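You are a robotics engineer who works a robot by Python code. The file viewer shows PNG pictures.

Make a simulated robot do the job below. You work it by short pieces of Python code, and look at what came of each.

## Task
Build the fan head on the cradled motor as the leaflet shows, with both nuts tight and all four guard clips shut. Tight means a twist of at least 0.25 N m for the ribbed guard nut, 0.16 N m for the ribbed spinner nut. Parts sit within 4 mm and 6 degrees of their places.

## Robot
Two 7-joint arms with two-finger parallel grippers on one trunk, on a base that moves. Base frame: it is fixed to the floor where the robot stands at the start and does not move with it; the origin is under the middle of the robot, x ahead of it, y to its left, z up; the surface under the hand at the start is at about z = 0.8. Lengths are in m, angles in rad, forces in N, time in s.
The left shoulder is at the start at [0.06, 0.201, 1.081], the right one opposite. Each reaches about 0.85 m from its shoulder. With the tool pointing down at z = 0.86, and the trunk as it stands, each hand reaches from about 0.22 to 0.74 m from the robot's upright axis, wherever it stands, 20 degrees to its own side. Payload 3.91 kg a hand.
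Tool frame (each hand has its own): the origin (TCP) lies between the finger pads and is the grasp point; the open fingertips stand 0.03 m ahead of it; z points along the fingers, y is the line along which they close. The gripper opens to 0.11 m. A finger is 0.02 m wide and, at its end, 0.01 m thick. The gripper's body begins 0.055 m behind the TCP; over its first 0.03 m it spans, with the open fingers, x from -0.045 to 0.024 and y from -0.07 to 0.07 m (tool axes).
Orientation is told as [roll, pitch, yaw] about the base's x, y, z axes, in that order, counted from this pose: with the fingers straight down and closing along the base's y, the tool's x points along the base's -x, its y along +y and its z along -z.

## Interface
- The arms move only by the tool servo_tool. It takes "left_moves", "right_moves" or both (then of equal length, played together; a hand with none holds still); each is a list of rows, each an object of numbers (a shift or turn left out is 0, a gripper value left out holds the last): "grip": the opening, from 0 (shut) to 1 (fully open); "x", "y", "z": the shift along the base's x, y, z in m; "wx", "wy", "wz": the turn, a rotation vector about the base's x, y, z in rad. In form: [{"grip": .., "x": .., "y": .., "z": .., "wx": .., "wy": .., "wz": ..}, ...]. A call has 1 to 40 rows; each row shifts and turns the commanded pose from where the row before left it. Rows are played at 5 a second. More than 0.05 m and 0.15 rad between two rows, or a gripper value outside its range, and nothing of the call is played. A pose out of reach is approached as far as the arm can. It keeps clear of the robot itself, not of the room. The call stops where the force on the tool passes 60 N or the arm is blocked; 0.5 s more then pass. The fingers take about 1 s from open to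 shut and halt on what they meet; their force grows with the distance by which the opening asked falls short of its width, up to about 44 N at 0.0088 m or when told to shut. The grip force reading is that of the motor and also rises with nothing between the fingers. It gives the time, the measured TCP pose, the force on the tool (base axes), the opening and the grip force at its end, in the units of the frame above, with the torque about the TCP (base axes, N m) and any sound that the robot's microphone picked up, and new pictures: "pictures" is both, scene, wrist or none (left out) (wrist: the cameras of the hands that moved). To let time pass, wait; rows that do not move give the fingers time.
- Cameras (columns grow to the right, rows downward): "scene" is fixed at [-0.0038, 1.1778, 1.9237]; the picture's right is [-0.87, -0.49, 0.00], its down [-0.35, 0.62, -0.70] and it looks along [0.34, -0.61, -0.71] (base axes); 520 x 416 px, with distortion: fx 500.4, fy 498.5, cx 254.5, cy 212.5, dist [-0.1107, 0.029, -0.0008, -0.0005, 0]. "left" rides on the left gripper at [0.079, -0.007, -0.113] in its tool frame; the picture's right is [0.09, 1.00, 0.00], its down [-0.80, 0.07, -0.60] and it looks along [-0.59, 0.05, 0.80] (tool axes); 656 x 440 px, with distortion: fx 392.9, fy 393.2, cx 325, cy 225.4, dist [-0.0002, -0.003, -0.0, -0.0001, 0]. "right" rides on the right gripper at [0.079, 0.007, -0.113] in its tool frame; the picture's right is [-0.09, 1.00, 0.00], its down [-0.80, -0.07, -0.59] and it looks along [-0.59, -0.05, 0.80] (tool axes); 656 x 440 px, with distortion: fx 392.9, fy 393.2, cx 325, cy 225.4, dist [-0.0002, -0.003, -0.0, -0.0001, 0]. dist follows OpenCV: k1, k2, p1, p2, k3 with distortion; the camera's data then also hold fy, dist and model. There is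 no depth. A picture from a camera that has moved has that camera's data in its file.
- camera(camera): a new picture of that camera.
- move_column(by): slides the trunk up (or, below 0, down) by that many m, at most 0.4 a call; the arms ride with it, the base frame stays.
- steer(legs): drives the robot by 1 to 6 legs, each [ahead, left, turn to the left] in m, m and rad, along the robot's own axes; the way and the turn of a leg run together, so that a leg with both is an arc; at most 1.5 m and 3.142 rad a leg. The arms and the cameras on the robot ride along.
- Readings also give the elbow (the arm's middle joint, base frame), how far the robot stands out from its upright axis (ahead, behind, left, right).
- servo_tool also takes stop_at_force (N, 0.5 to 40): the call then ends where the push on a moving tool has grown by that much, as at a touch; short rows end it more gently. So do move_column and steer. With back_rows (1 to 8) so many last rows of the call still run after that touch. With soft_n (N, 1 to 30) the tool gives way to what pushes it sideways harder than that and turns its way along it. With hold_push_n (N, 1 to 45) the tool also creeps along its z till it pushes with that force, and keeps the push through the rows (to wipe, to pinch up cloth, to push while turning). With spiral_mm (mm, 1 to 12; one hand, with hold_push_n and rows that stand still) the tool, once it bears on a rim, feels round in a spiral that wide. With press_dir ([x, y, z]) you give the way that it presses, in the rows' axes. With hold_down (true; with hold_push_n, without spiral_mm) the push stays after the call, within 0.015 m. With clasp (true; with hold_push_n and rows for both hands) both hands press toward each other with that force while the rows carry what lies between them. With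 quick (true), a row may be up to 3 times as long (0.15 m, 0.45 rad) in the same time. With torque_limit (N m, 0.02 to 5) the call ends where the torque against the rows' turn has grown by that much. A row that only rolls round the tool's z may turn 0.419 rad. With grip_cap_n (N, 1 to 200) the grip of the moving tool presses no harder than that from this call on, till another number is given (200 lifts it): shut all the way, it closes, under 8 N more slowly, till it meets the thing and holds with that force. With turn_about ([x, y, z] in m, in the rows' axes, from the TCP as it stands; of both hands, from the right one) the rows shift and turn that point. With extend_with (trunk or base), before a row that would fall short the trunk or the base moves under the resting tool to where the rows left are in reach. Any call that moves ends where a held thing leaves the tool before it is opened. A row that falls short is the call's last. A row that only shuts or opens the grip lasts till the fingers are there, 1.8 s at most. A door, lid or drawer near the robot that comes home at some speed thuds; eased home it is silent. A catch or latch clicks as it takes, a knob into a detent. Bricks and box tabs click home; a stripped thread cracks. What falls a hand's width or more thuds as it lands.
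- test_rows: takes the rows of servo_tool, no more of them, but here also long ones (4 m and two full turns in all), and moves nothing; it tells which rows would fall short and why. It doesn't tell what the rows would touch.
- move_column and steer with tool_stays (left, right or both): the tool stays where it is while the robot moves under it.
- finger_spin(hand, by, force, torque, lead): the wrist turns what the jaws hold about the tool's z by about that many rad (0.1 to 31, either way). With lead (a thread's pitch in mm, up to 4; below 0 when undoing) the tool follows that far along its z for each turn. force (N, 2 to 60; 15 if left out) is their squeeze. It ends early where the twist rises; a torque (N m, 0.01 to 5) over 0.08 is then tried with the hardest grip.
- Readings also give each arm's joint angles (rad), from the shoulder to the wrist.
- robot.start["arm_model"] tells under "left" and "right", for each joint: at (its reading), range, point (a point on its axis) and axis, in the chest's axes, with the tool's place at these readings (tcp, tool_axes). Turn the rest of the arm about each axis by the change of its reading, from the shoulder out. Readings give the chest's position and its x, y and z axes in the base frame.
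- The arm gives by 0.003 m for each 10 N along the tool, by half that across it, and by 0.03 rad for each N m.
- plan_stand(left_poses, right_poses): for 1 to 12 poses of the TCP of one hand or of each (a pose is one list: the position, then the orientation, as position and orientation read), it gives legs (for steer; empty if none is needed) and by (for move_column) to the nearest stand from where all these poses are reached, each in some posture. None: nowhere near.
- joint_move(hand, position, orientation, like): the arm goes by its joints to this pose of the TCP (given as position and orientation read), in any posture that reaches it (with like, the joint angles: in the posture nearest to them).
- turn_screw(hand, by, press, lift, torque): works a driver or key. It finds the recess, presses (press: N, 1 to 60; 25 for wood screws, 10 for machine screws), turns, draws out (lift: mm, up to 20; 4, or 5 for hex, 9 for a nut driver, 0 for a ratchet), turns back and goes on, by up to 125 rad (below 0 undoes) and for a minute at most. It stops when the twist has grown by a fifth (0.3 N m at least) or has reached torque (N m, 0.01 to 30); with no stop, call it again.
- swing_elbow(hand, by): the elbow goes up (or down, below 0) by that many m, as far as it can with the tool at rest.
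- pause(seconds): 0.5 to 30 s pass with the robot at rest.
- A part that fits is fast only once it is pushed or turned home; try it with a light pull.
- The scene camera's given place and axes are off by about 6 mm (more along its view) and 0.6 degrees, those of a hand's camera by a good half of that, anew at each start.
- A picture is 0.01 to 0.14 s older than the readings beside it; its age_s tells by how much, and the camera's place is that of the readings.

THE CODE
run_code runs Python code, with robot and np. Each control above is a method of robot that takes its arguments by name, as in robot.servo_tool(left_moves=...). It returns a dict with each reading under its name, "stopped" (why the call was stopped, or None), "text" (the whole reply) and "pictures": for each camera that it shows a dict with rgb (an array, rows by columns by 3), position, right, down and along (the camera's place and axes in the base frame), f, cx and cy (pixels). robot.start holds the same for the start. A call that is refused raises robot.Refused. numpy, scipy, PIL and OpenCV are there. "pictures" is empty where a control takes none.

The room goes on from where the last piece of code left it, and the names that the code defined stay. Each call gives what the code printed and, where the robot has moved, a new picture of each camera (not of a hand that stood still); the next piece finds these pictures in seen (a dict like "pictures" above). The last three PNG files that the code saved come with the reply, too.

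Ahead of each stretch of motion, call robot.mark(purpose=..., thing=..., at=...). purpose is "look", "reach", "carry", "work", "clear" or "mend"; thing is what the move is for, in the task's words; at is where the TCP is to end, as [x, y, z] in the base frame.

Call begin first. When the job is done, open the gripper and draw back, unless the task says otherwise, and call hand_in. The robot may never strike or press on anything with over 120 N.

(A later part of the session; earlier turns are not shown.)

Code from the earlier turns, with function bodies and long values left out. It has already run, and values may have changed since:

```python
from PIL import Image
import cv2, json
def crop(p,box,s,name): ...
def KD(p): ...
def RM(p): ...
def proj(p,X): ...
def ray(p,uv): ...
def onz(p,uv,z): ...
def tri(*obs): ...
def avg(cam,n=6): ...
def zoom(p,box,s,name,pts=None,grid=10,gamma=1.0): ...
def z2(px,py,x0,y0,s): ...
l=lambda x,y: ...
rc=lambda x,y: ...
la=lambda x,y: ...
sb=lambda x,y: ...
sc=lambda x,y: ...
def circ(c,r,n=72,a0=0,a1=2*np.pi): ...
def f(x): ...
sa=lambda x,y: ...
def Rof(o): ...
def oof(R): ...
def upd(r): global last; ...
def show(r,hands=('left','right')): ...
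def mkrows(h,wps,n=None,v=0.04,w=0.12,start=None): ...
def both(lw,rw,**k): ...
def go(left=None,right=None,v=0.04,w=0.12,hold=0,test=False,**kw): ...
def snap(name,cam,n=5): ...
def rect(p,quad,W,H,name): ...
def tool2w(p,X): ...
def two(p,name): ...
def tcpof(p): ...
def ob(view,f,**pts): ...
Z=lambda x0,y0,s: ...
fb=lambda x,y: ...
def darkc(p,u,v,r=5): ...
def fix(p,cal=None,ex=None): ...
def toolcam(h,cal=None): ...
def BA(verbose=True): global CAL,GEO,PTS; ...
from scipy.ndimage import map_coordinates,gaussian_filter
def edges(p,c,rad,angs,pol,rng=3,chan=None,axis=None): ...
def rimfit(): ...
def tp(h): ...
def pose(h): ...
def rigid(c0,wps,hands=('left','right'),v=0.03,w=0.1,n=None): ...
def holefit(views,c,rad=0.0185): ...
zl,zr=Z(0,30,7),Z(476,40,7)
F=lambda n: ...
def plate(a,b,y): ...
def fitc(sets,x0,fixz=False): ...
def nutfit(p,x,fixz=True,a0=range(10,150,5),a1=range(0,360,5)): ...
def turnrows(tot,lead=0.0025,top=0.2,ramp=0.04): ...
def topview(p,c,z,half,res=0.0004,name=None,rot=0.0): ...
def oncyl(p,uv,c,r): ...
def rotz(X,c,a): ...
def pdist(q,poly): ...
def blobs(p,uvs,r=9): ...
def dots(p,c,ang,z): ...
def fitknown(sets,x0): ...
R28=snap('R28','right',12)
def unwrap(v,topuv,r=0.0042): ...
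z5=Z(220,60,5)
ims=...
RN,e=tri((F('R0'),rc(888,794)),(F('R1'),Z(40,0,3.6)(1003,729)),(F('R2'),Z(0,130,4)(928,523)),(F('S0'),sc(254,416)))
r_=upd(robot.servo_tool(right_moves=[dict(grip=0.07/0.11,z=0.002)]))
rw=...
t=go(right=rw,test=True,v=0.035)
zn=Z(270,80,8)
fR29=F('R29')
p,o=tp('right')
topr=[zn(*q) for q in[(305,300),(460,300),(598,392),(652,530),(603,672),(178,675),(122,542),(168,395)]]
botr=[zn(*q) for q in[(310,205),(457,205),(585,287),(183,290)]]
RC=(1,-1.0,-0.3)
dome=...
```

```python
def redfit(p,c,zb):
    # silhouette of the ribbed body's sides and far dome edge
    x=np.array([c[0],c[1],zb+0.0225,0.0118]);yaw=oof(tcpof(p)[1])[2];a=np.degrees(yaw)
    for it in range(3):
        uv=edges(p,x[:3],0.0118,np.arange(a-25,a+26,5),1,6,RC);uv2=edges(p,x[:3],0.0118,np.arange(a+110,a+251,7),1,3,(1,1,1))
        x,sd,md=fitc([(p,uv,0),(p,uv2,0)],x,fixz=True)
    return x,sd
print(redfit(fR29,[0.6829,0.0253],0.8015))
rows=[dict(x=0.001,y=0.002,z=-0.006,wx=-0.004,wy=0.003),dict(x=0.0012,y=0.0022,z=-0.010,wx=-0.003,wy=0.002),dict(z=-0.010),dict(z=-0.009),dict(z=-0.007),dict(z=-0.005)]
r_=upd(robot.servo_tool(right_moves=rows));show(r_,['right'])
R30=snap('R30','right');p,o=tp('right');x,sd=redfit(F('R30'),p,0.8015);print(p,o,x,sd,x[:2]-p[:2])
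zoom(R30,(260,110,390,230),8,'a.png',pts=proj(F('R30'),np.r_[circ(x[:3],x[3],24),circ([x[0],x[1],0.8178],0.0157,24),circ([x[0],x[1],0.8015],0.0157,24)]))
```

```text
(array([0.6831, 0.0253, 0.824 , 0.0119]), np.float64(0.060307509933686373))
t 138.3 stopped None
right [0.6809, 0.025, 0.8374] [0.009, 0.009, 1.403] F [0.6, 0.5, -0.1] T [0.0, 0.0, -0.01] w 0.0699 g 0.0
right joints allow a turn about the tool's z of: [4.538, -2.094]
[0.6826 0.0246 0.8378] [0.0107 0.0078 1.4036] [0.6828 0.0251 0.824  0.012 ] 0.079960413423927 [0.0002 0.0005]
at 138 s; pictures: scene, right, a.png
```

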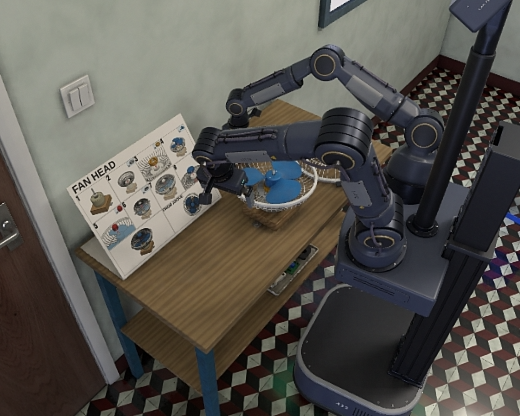

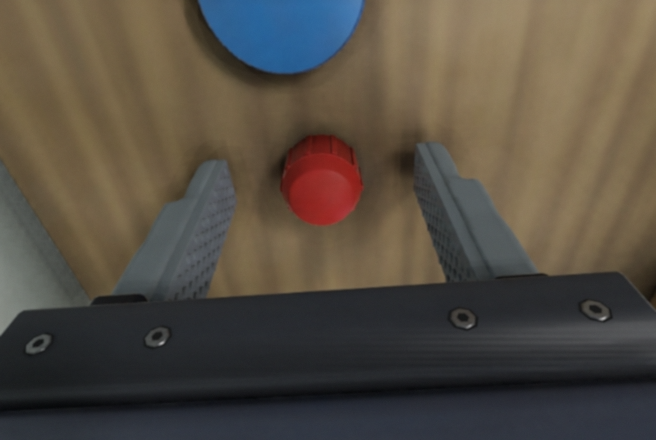

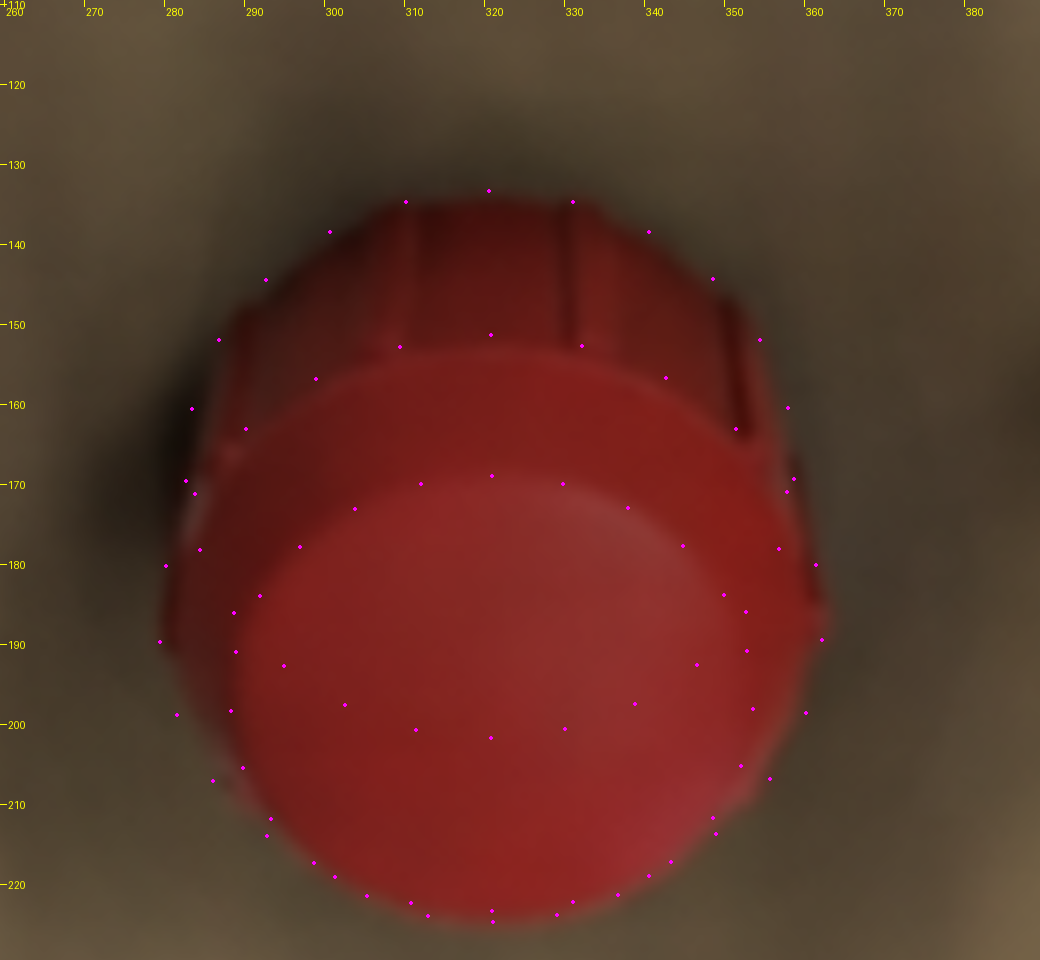

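```python
r_=upd(robot.servo_tool(right_moves=[dict(wx=-0.008,wy=-0.006,z=-0.0005),dict(grip=0.1)],grip_cap_n=30));show(r_,['right'])
R31=snap('R31','right');p,o=tp('right');x,sd=redfit(F('R31'),p,0.8015);print(p,o,x,sd,x[:2]-p[:2])
M=np.array([0.4734,0.1826])
rw=[([0.68,0.027,0.885],[0,0,1.4],None),([0.645,0.055,0.995],None,None),([0.56,0.12,1.035],None,None),([M[0]+0.003,M[1]-0.002,1.032],[0,0,1.5],None),([M[0],M[1],1.0145],None,None)]
t=go(right=rw,test=True,v=0.035)
if 'short' not in t and 0.026<r_['right_gripper_width']<0.033:
    robot.mark(purpose='carry',thing='ribbed spinner nut',at=[M[0],M[1],1.0])
    go(right=rw,v=0.035)
    R32=snap('R32','right');p,o=tp('right');x,sd=redfit(F('R32'),p,p[2]-0.036);print(p,o,x,sd,x[:2]-p[:2])
    zoom(R32,(240,80,400,240),7,'a.png')
```

```text
t 140.1 stopped None
right [0.6812, 0.0253, 0.8371] [0.003, 0.016, 1.403] F [-0.3, 0.1, -0.6] T [0.02, 0.03, -0.01] w 0.0289 g 29.1
right joints allow a turn about the tool's z of: [4.538, -2.094]
[0.6833 0.0268 0.8381] [0.0005 0.0144 1.4049] [0.6834 0.0274 0.824  0.012 ] 0.20145940930973424 [0.0001 0.0006]
13 every row is in reach
t 143.2 stopped None
right [0.4729, 0.1797, 1.0131] [0.001, -0.003, 1.497] F [0.8, 0.0, -0.1] T [0.0, -0.03, 0.0] w 0.0289 g 28.6
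right joints allow a turn about the tool's z of: [4.712, -2.793]
[0.4732 0.1808 1.0143] [-0.0012 -0.0025  1.4978] [0.4733 0.1812 1.0008 0.0121] 0.27101706407715975 [0.0001 0.0005]
at 143 s; pictures: scene, right, a.png
```

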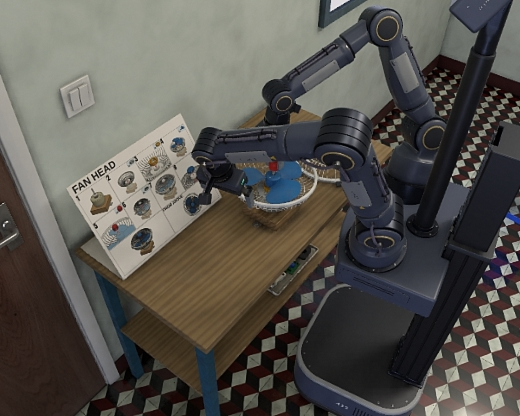

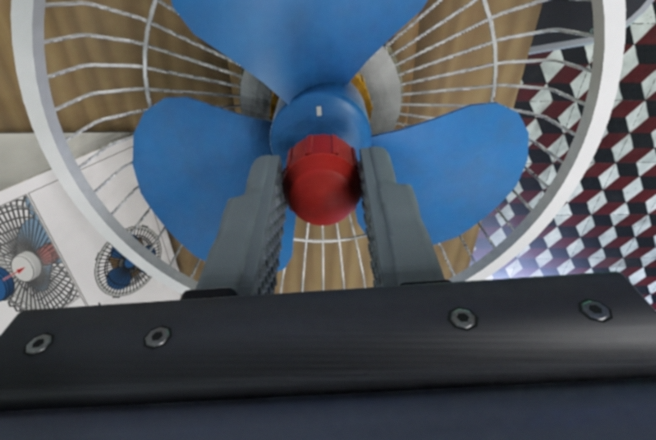

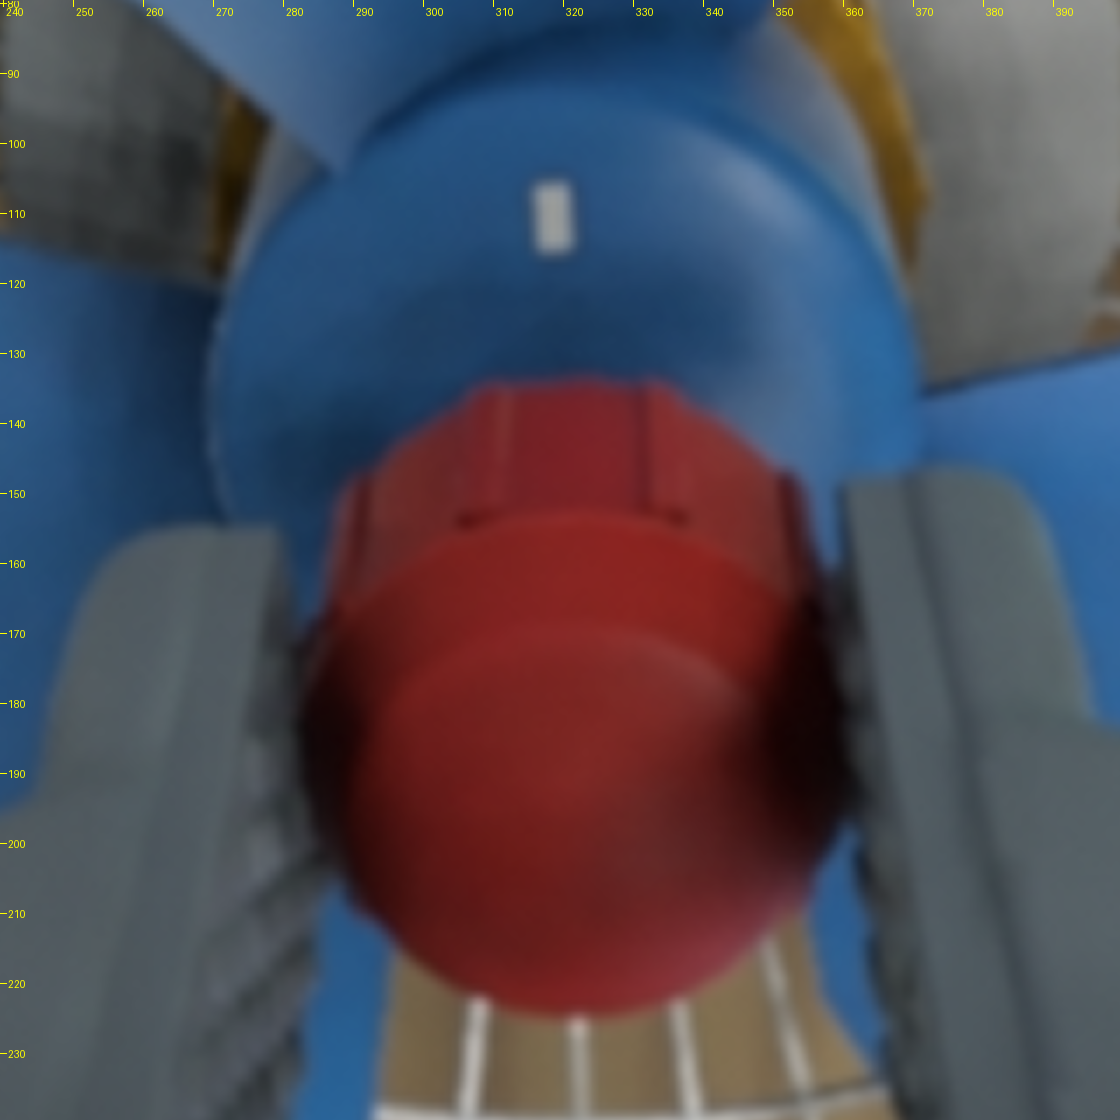

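```python
fR32=F('R32');uv=blobs(fR32,[Z(240,80,7)(553,217)],10)
def guardfit(p,angs_o,angs_i,x=(0.4737,0.183,0.9525)):
    x=np.array(x)
    for it in range(3):
        sets=[(p,edges(p,x,0.1302,angs_o,1,6),0.1302,0),(p,edges(p,x,0.1223,angs_i,-1,3),0.1223,0)]
        x,sd,md=fitknown(sets,x)
    return x,sd,md,[len(s[1]) for s in sets]
g=guardfit(fR32,list(range(-30,5,2))+list(range(130,200,2)),list(range(-30,50,2))+list(range(130,200,2)));print(g)
for z in(0.9545,0.9555,0.9565):
    d=onz(fR32,uv,z)[0];print(z,d,d[:2]+0.0162*np.array([np.cos(1.419),np.sin(1.419)]))
zh=Z(240,80,7);print(fitc([(fR32,[zh(*q) for q in[(207,430),(215,340),(245,260),(921,400),(912,320),(880,245),(560,82),(700,100),(440,100)]],0)],[0.473,0.182,0.952,0.024],fixz=True))
zoom(fR32,(0,0,656,300),2.2,'a.png',pts=proj(fR32,np.r_[circ(g[0],0.1302),circ(g[0],0.1223)]),grid=20)
```

```text
(array([0.4747, 0.182 , 0.9532]), np.float64(0.5185223240259682), np.float64(0.10861450258502214), [49, 72])
0.9545 [0.4722 0.1654 0.9545] [0.4746 0.1814]
0.9555 [0.4721 0.165  0.9555] [0.4745 0.181 ]
0.9565 [0.472  0.1646 0.9565] [0.4745 0.1807]
(array([0.4741, 0.1813, 0.952 , 0.0239]), np.float64(0.14994926707236975), np.float64(0.07096338327687579))
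at 143 s; pictures: a.png
```

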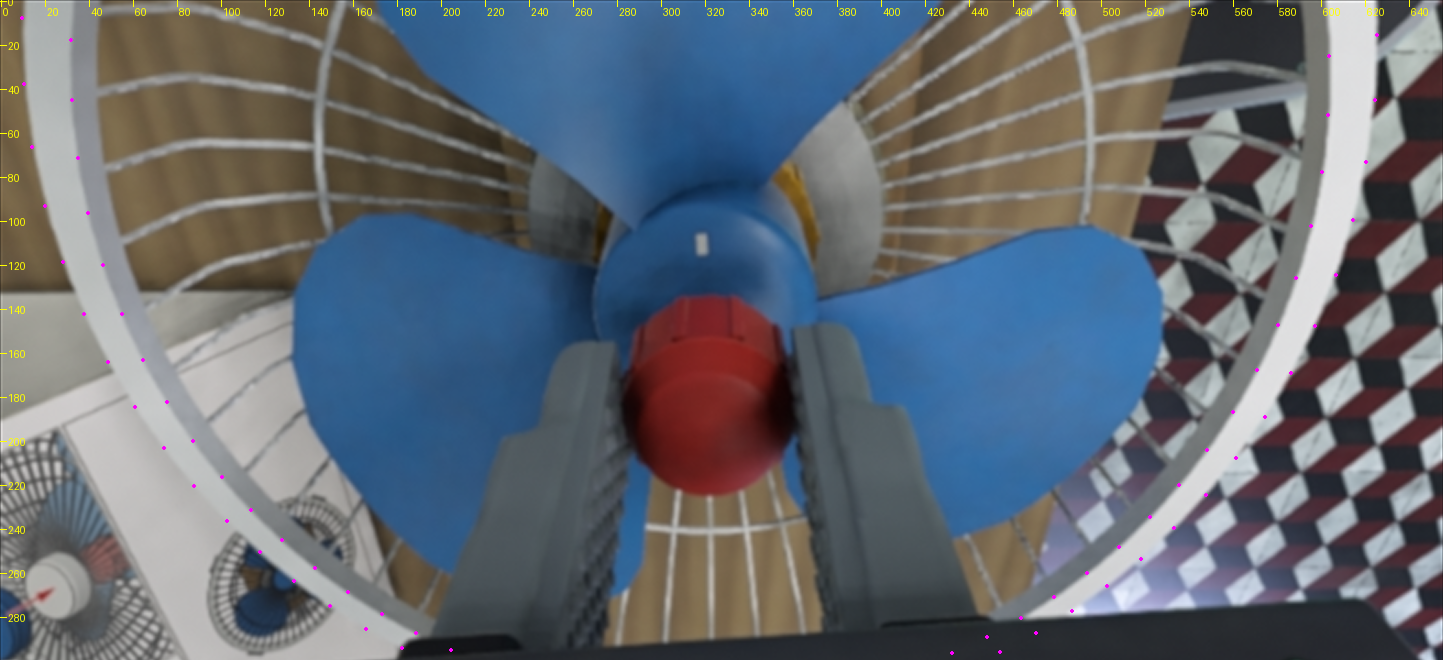

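```python
rows=[dict(x=0.0011,y=0.0001,z=-0.002)]+[dict(z=-0.002)]*11
r_=upd(robot.servo_tool(right_moves=rows,stop_at_force=4));show(r_,['right'])
R33=snap('R33','right');L33=snap('L33','left');p,o=tp('right');print(p,o)
fR33=F('R33');g=guardfit(fR33,list(range(0,30,2))+list(range(130,170,2)),list(range(-30,50,2))+list(range(130,200,2)));print(g,g[0]-p)
zoom(R33,(240,80,400,240),6,'a.png');zoom(L33,(220,200,340,280),9,'b.png')
```

```text
t 146.0 stopped stopped in row 12 (right hand): the force on the tool changed by as much as was asked; the commanded pose now lies on the row's line, as far along as the tool got
right [0.4737, 0.1806, 0.9959] [-0.001, 0.001, 1.5] F [0.4, -1.7, -0.1] T [-0.07, -0.02, 0.02] w 0.0289 g 28.1
right joints allow a turn about the tool's z of: [4.712, -2.793] | stopped in row 12 (right hand): the force on the tool changed by as much as was asked; the commanded pose now lies on the row's line, as far along as the tool got
[0.4746 0.1811 0.9958] [-0.001  -0.0021  1.4973]
(array([0.4749, 0.1817, 0.9529]), np.float64(0.48984188064295703), np.float64(0.051547206857724404), [24, 64]) [ 0.0003  0.0006 -0.0429]
at 146 s; pictures: scene, right, a.png, b.png
```

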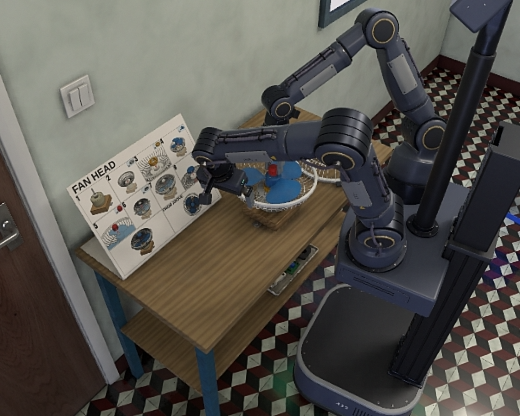

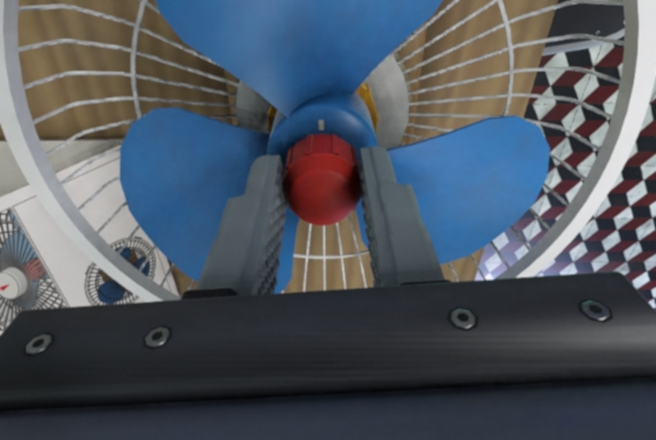

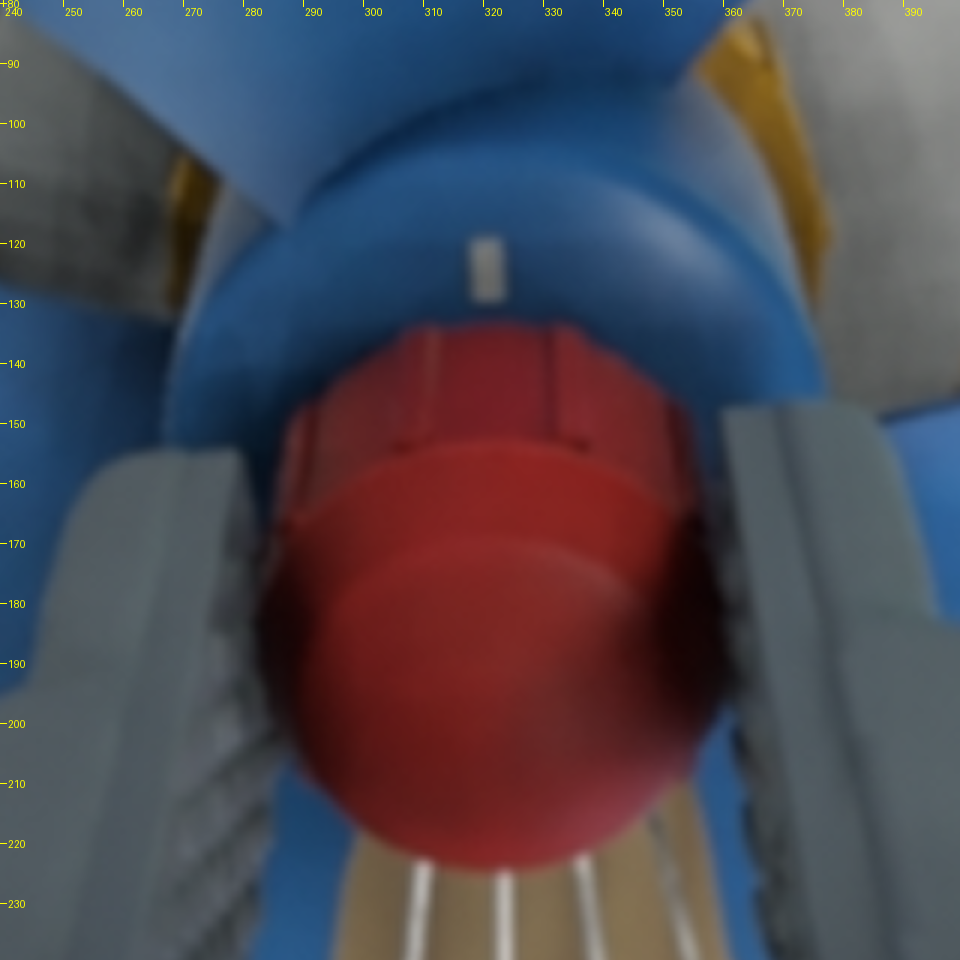

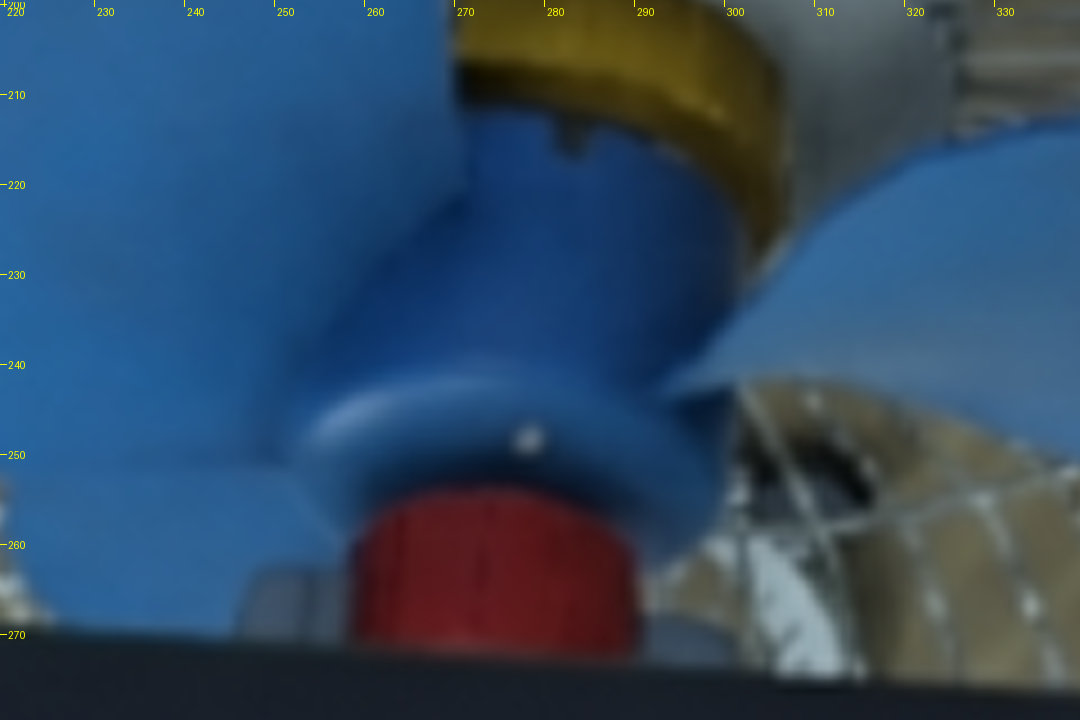

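```python
def gap(p):
    d=blobs(p,[(278,248)],4)[0];g=p['rgb'].astype(float);h=g[...,0]-0.6*g[...,2]
    col=h[248:264,271:277].mean(1);lo,hi=col[3:5].min(),col[-5:].mean();m=(lo+hi)/2
    i=np.argmax((col>m)&(np.arange(len(col))>2));v=248+i-1+(m-col[i-1])/(col[i]-col[i-1]);return round(v-d[1],2),np.round(d,2)
print(gap(L33))
robot.mark(purpose='work',thing='ribbed spinner nut',at=[0.474,0.181,0.992])
rows=[dict(z=-0.001,y=-0.0003)]+turnrows(-2.4,lead=0.0015)
r_=upd(robot.servo_tool(right_moves=rows,torque_limit=0.2));show(r_,['right'])
R34=snap('R34','right');L34=snap('L34','left');print(tp('right'),gap(L34))
zoom(L34,(220,200,340,280),9,'b.png')
```

```text
(np.float64(5.5), array([278.45, 248.43]))
t 149.6 stopped None
right [0.4734, 0.1837, 0.9956] [0.001, 0.003, -0.9] F [-1.2, 5.5, 1.1] T [0.16, 0.12, 0.01] w 0.0289 g 28.5
right joints allow a turn about the tool's z of: [2.269, -5.236]
(array([0.4729, 0.1833, 0.9953]), array([ 0.0006,  0.0022, -0.899 ])) (np.float64(5.14), array([278.52, 248.48]))
at 150 s; pictures: scene, right, b.png
```

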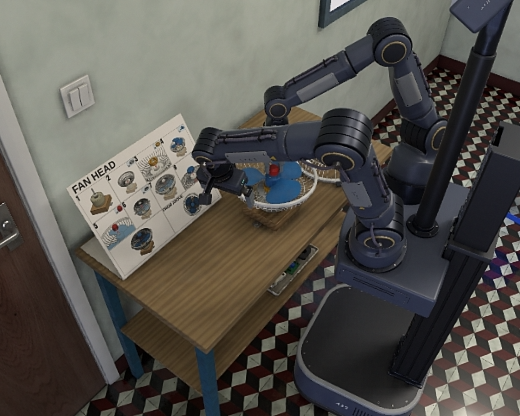

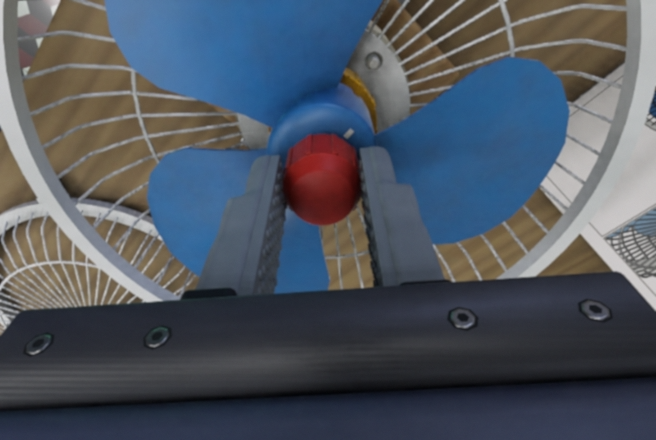

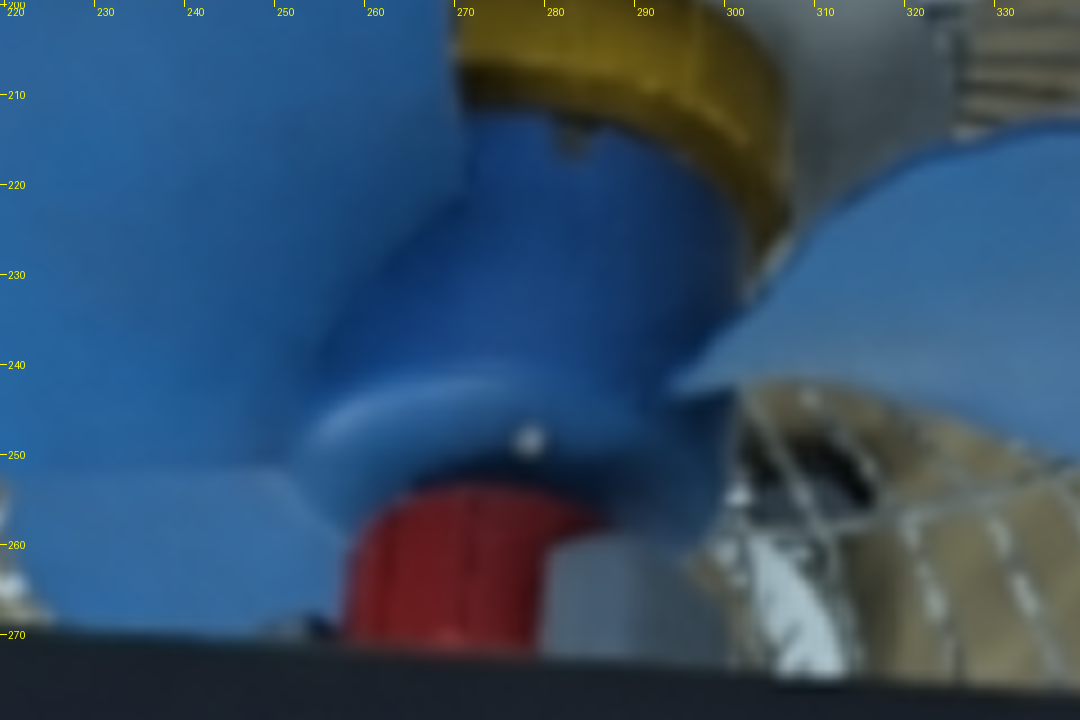

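```python
rows=[dict(z=-0.0007,y=0.0008,x=-0.0002)]+turnrows(-1.9,lead=0.00125)
r_=upd(robot.servo_tool(right_moves=rows,torque_limit=0.2));show(r_,['right'])
L35=snap('L35','left');print(tp('right'),gap(L35))
r_=upd(robot.servo_tool(right_moves=[dict(z=0.0012),dict(z=0.0012),dict(x=0.0),dict(x=0.0)]));show(r_,['right'])
L36=snap('L36','left');print(tp('right'),gap(L36))
zoom(L35,(220,200,340,280),9,'a.png');zoom(L36,(220,200,340,280),9,'b.png')
```

```text
t 152.8 stopped None
right [0.4748, 0.1821, 0.9941] [0.0, 0.003, -2.793] F [4.2, 2.9, 3.0] T [0.11, -0.12, 0.01] w 0.0289 g 28.2
right joints allow a turn about the tool's z of: [0.349, -6.283]
(array([0.4756, 0.1837, 0.9956]), array([-0.0027,  0.001 , -2.7939])) (np.float64(3.67), array([278.38, 248.5 ]))
t 153.6 stopped None
right [0.4748, 0.182, 0.9941] [-0.003, 0.005, -2.797] F [3.7, 4.0, -5.0] T [0.16, -0.17, 0.04] w 0.0289 g 28.9
right joints allow a turn about the tool's z of: [0.349, -6.283]
(array([0.4749, 0.1831, 0.995 ]), array([-0.0024, -0.0009, -2.7974])) (np.float64(3.84), array([278.26, 248.3 ]))
at 154 s; pictures: scene, right, a.png, b.png
```

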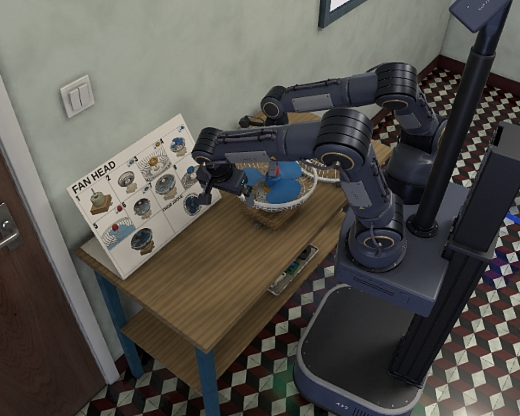

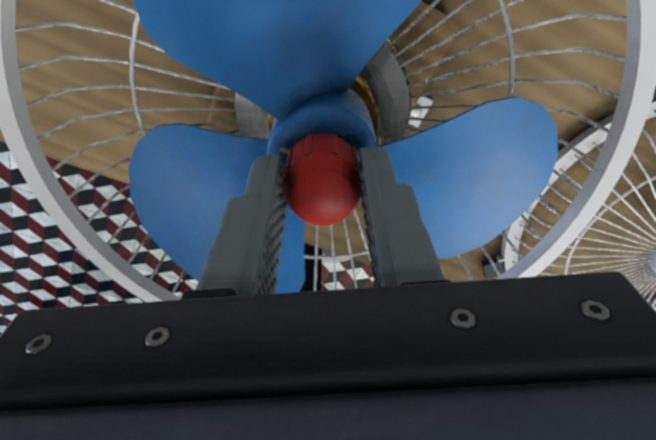

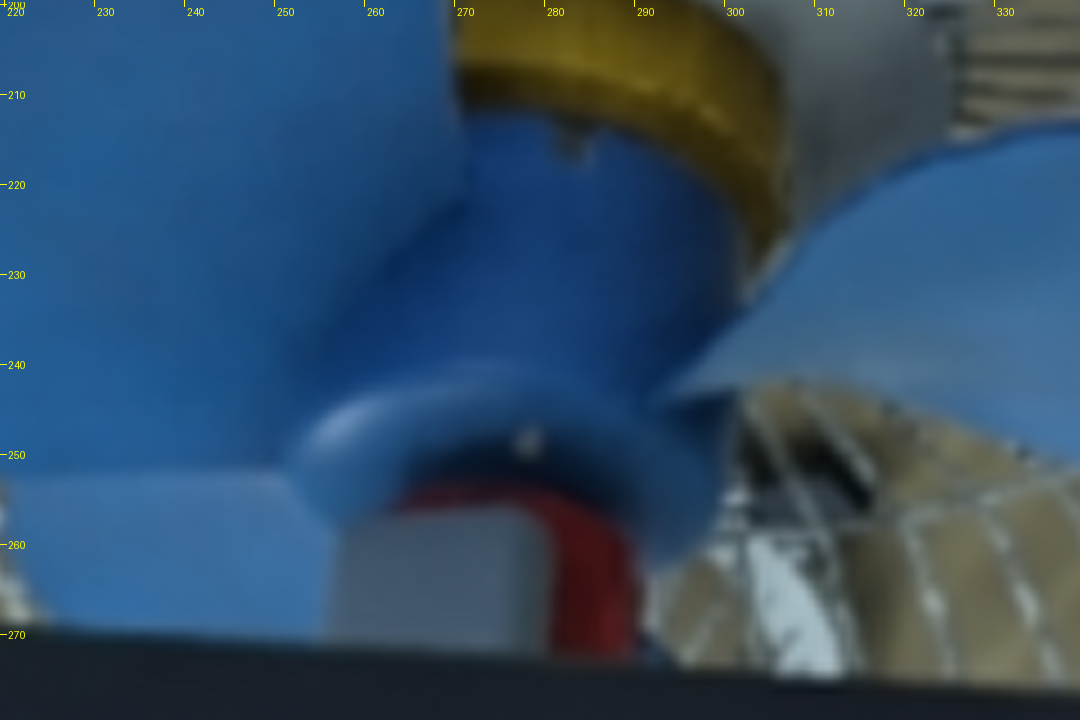

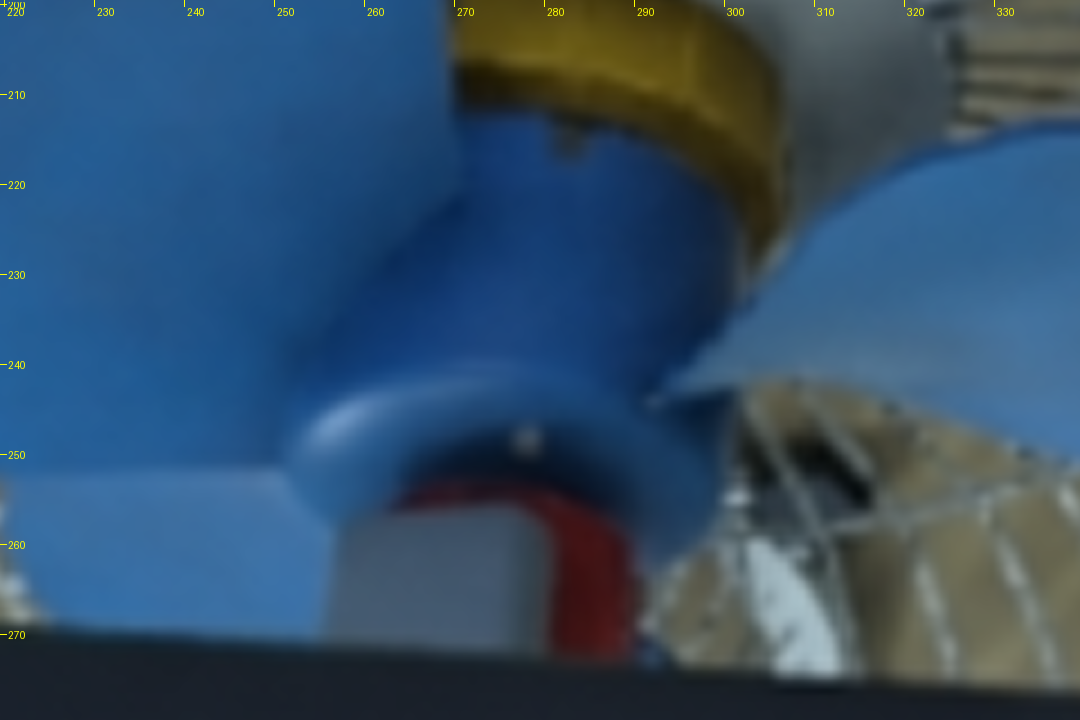

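```python
r_=upd(robot.servo_tool(right_moves=[dict(x=0.0005,y=0.0005,z=-0.0015)],grip_cap_n=200));show(r_,['right'])
r_=upd(robot.finger_spin(hand='right',by=24,force=18,torque=0.24,lead=1.5));show(r_,['right'])
R37=snap('R37','right');L37=snap('L37','left');print(tp('right'),gap(L37))
zoom(R37,(240,80,400,240),6,'a.png');zoom(L37,(220,200,340,280),9,'b.png')
```

```text
t 154.2 stopped None
right [0.4749, 0.1821, 0.9941] [-0.003, 0.003, -2.799] F [3.3, 3.0, -1.7] T [0.12, -0.14, 0.07] w 0.0286 g 43.0
right joints allow a turn about the tool's z of: [0.349, -6.283]
t 212.7 stopped None
right [0.4744, 0.1822, 0.9919] [-0.004, -0.001, -2.823] F [0.7, -0.6, -0.2] T [-0.02, -0.03, -0.01] w 0.045 g 0.0
fingers rolled: 15.708 | strokes: 6
(array([0.4746, 0.1842, 0.9927]), array([-0.0034, -0.0044, -2.8202])) (np.float64(-2.44), array([269.36, 257.27]))
at 213 s; pictures: scene, right, a.png, b.png
```

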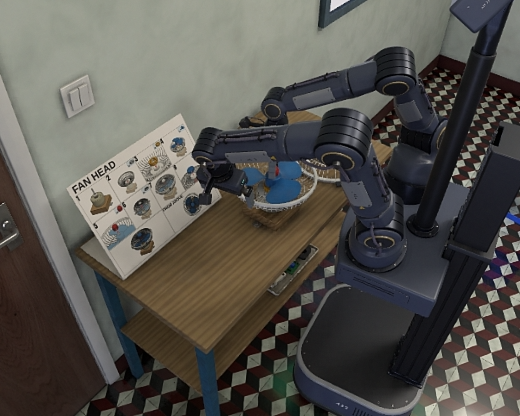

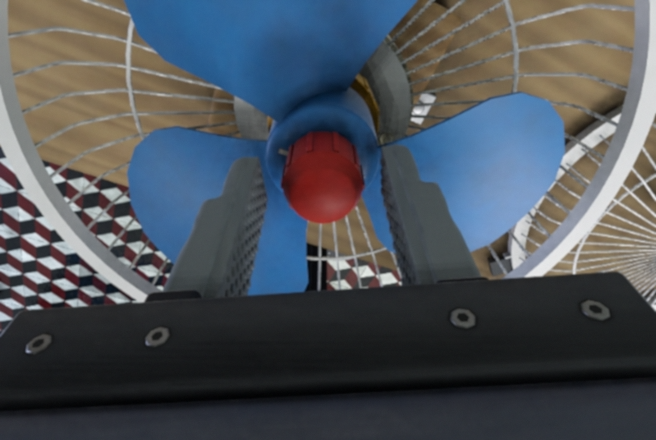

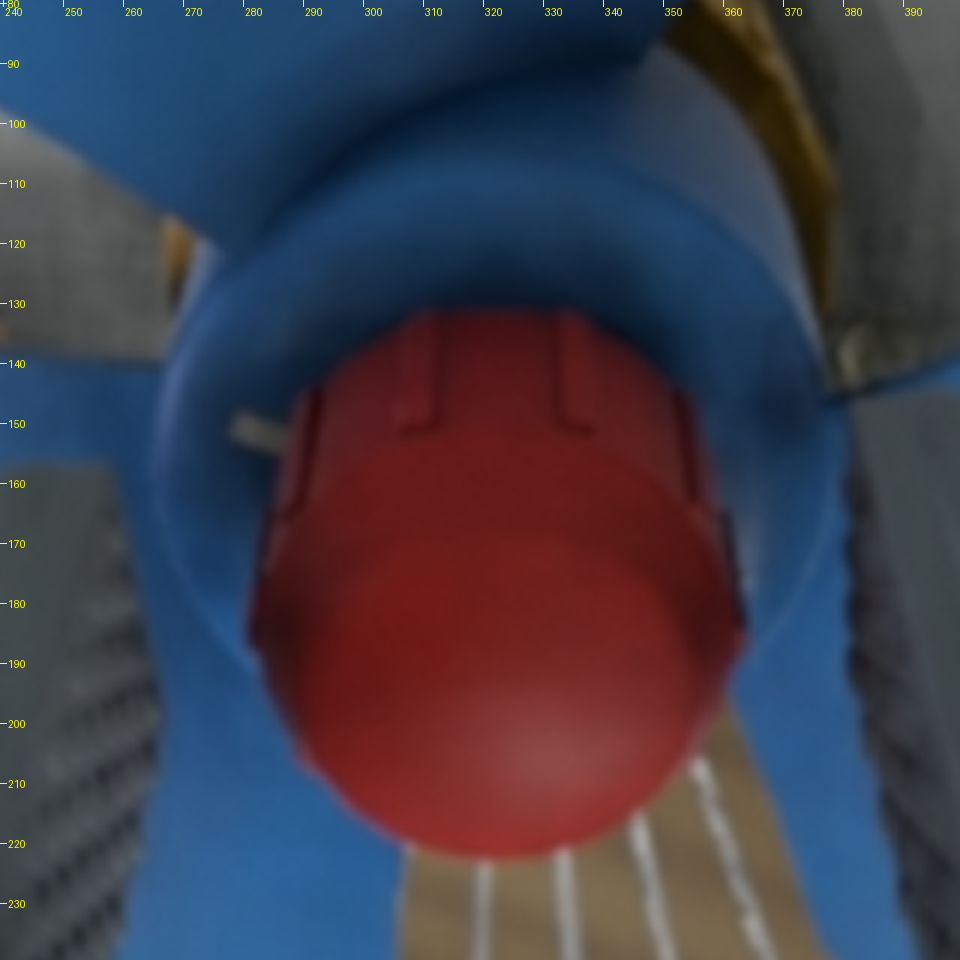

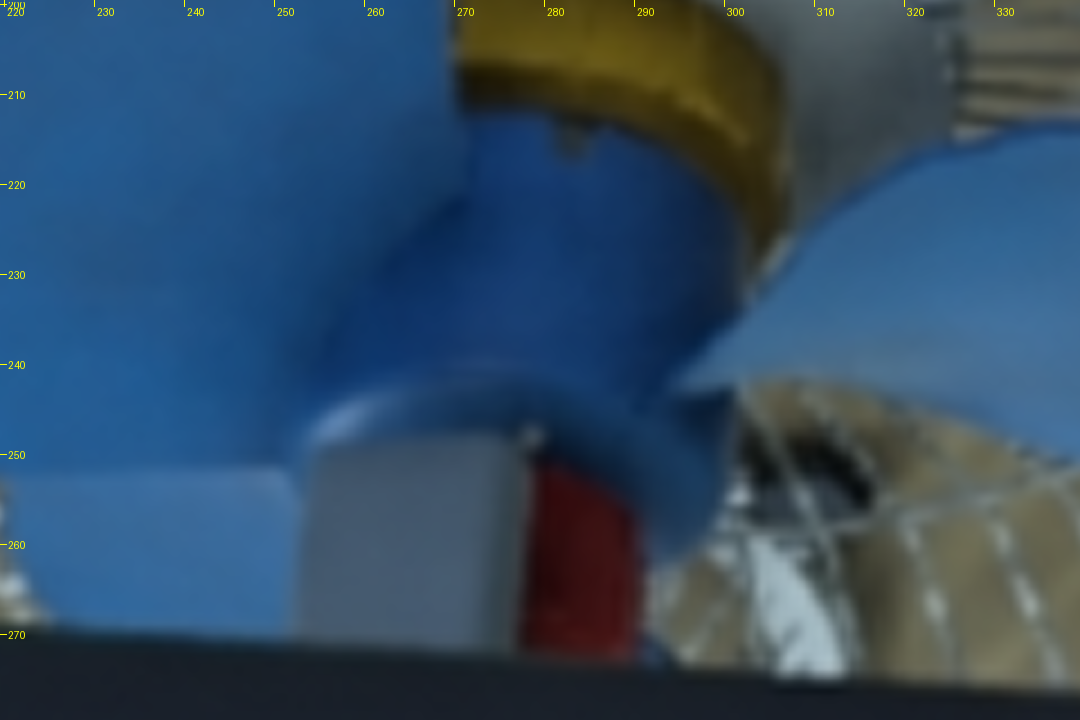

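```python
r_=upd(robot.finger_spin(hand='right',by=10,force=18,torque=0.24,lead=1.3));show(r_,['right'])
R38=snap('R38','right');L38=snap('L38','left');print(tp('right'))
zoom(R38,(240,80,400,240),6,'a.png');zoom(L38,(220,200,340,280),9,'b.png')
```

```text
t 246.9 stopped the twist at the wrist rose to the torque asked for
right [0.4722, 0.183, 0.9906] [-0.001, 0.006, -0.591] F [-0.1, -0.3, -0.1] T [0.02, -0.02, -0.01] w 0.045 g 0.1
fingers rolled: 4.957 | strokes: 4 | stopped: the twist at the wrist rose to the torque asked for
(array([0.4737, 0.1825, 0.9918]), array([-0.0011,  0.0037, -0.5927]))
at 247 s; pictures: scene, right, a.png, b.png
```

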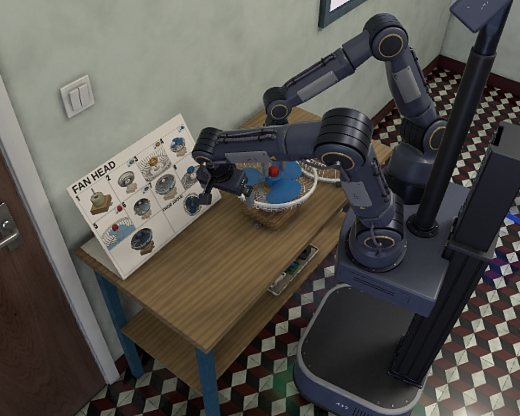

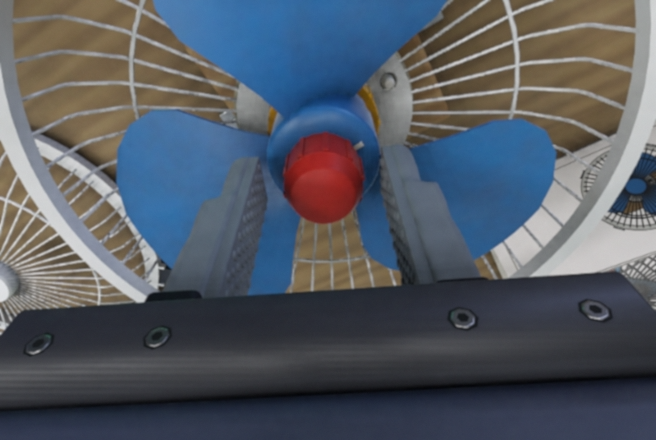

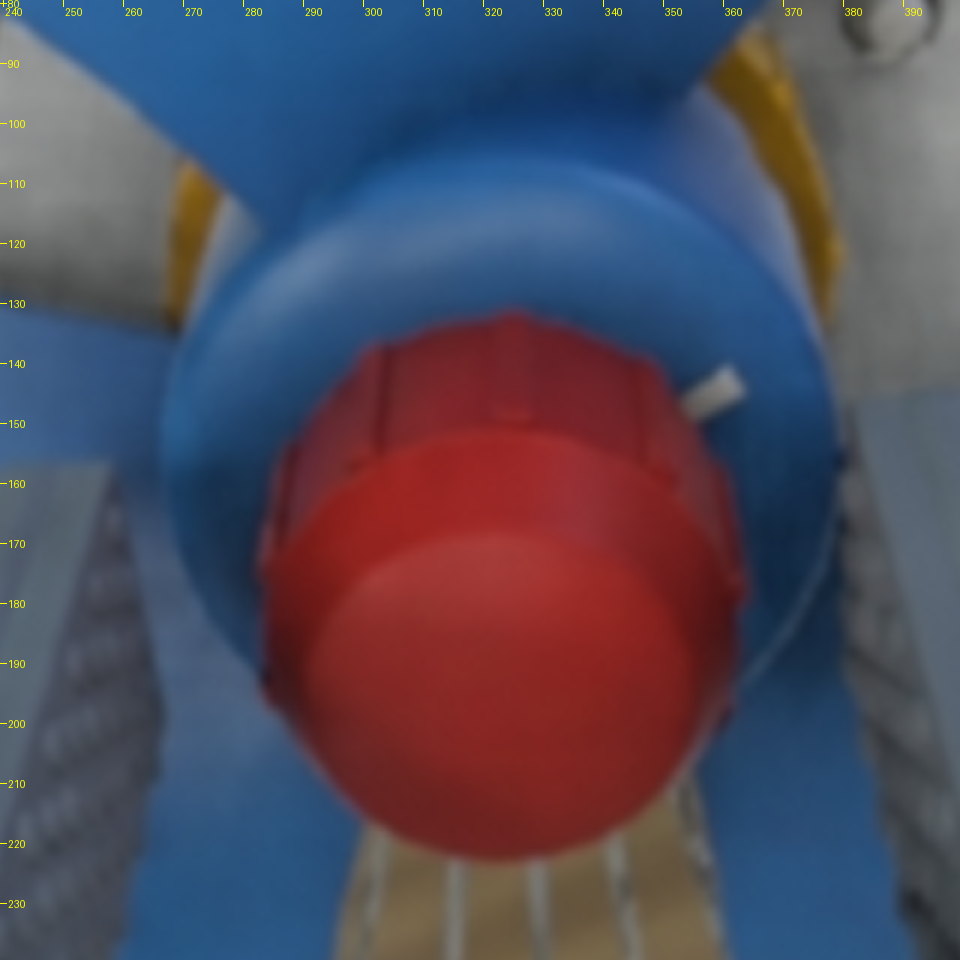

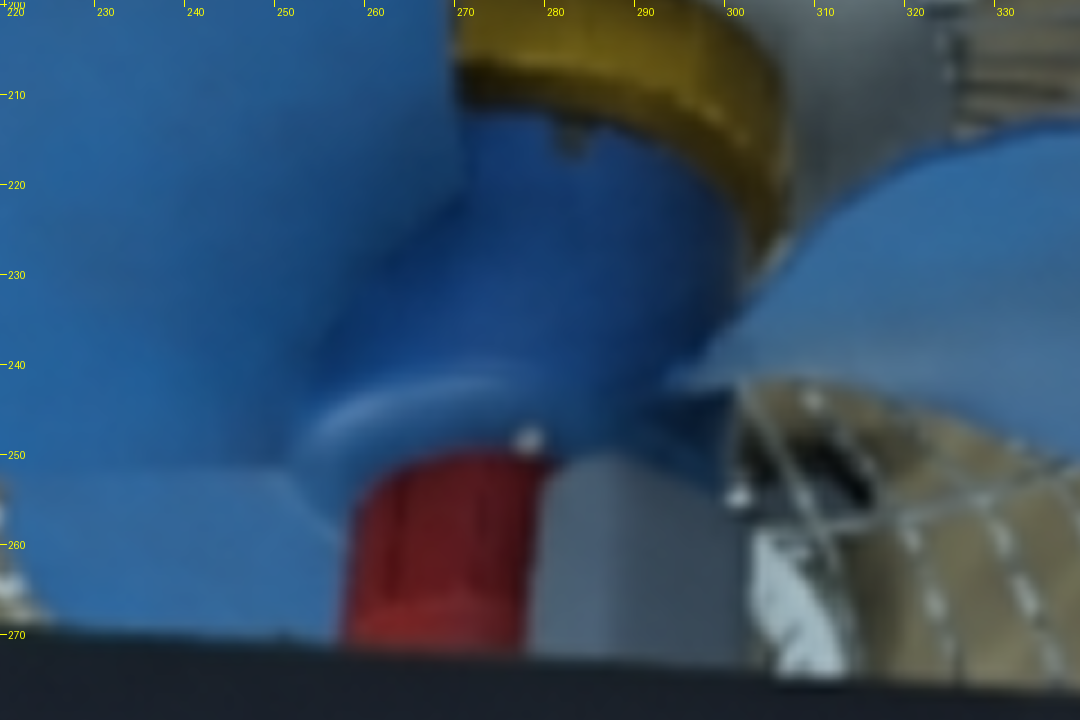

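```python
r_=upd(robot.servo_tool(right_moves=[dict(grip=0.1),dict(x=0.0),dict(x=0.0)]));show(r_,['right'])
y0=r_['right_orientation'][2]
for i in range(8):
    r_=upd(robot.servo_tool(right_moves=[dict(wz=-0.004),dict(x=0.0),dict(x=0.0)]))
    print(i,round(r_['right_orientation'][2]-y0,4),r_['right_ft_torque'],r_['right_contact_force'],[l_ for l_ in r_['text'].split('\n') if 'sound' in l_ or 'heard' in l_])
    if r_['right_ft_torque'][2]>0.205: break
zoom(F('R6'),(0,60,300,310),4.2,'a.png',grid=20)
zoom(F('R8'),(90,75,190,145),12,'b.png')
```

```text
t 248.3 stopped None
right [0.4741, 0.1827, 0.9909] [-0.003, 0.004, -0.593] F [0.3, -0.7, -0.2] T [0.02, -0.01, 0.0] w 0.0285 g 44.5
right joints allow a turn about the tool's z of: [2.618, -4.887]
0 0.0 [0.03, -0.02, 0.01] [1.1, -1.5, 0.4] []
1 0.0 [-0.02, -0.05, 0.0] [-0.1, -1.1, 0.7] []
2 -0.002 [-0.1, 0.15, 0.21] [2.8, 0.4, -0.6] []
at 250 s; pictures: scene, right, a.png, b.png
```

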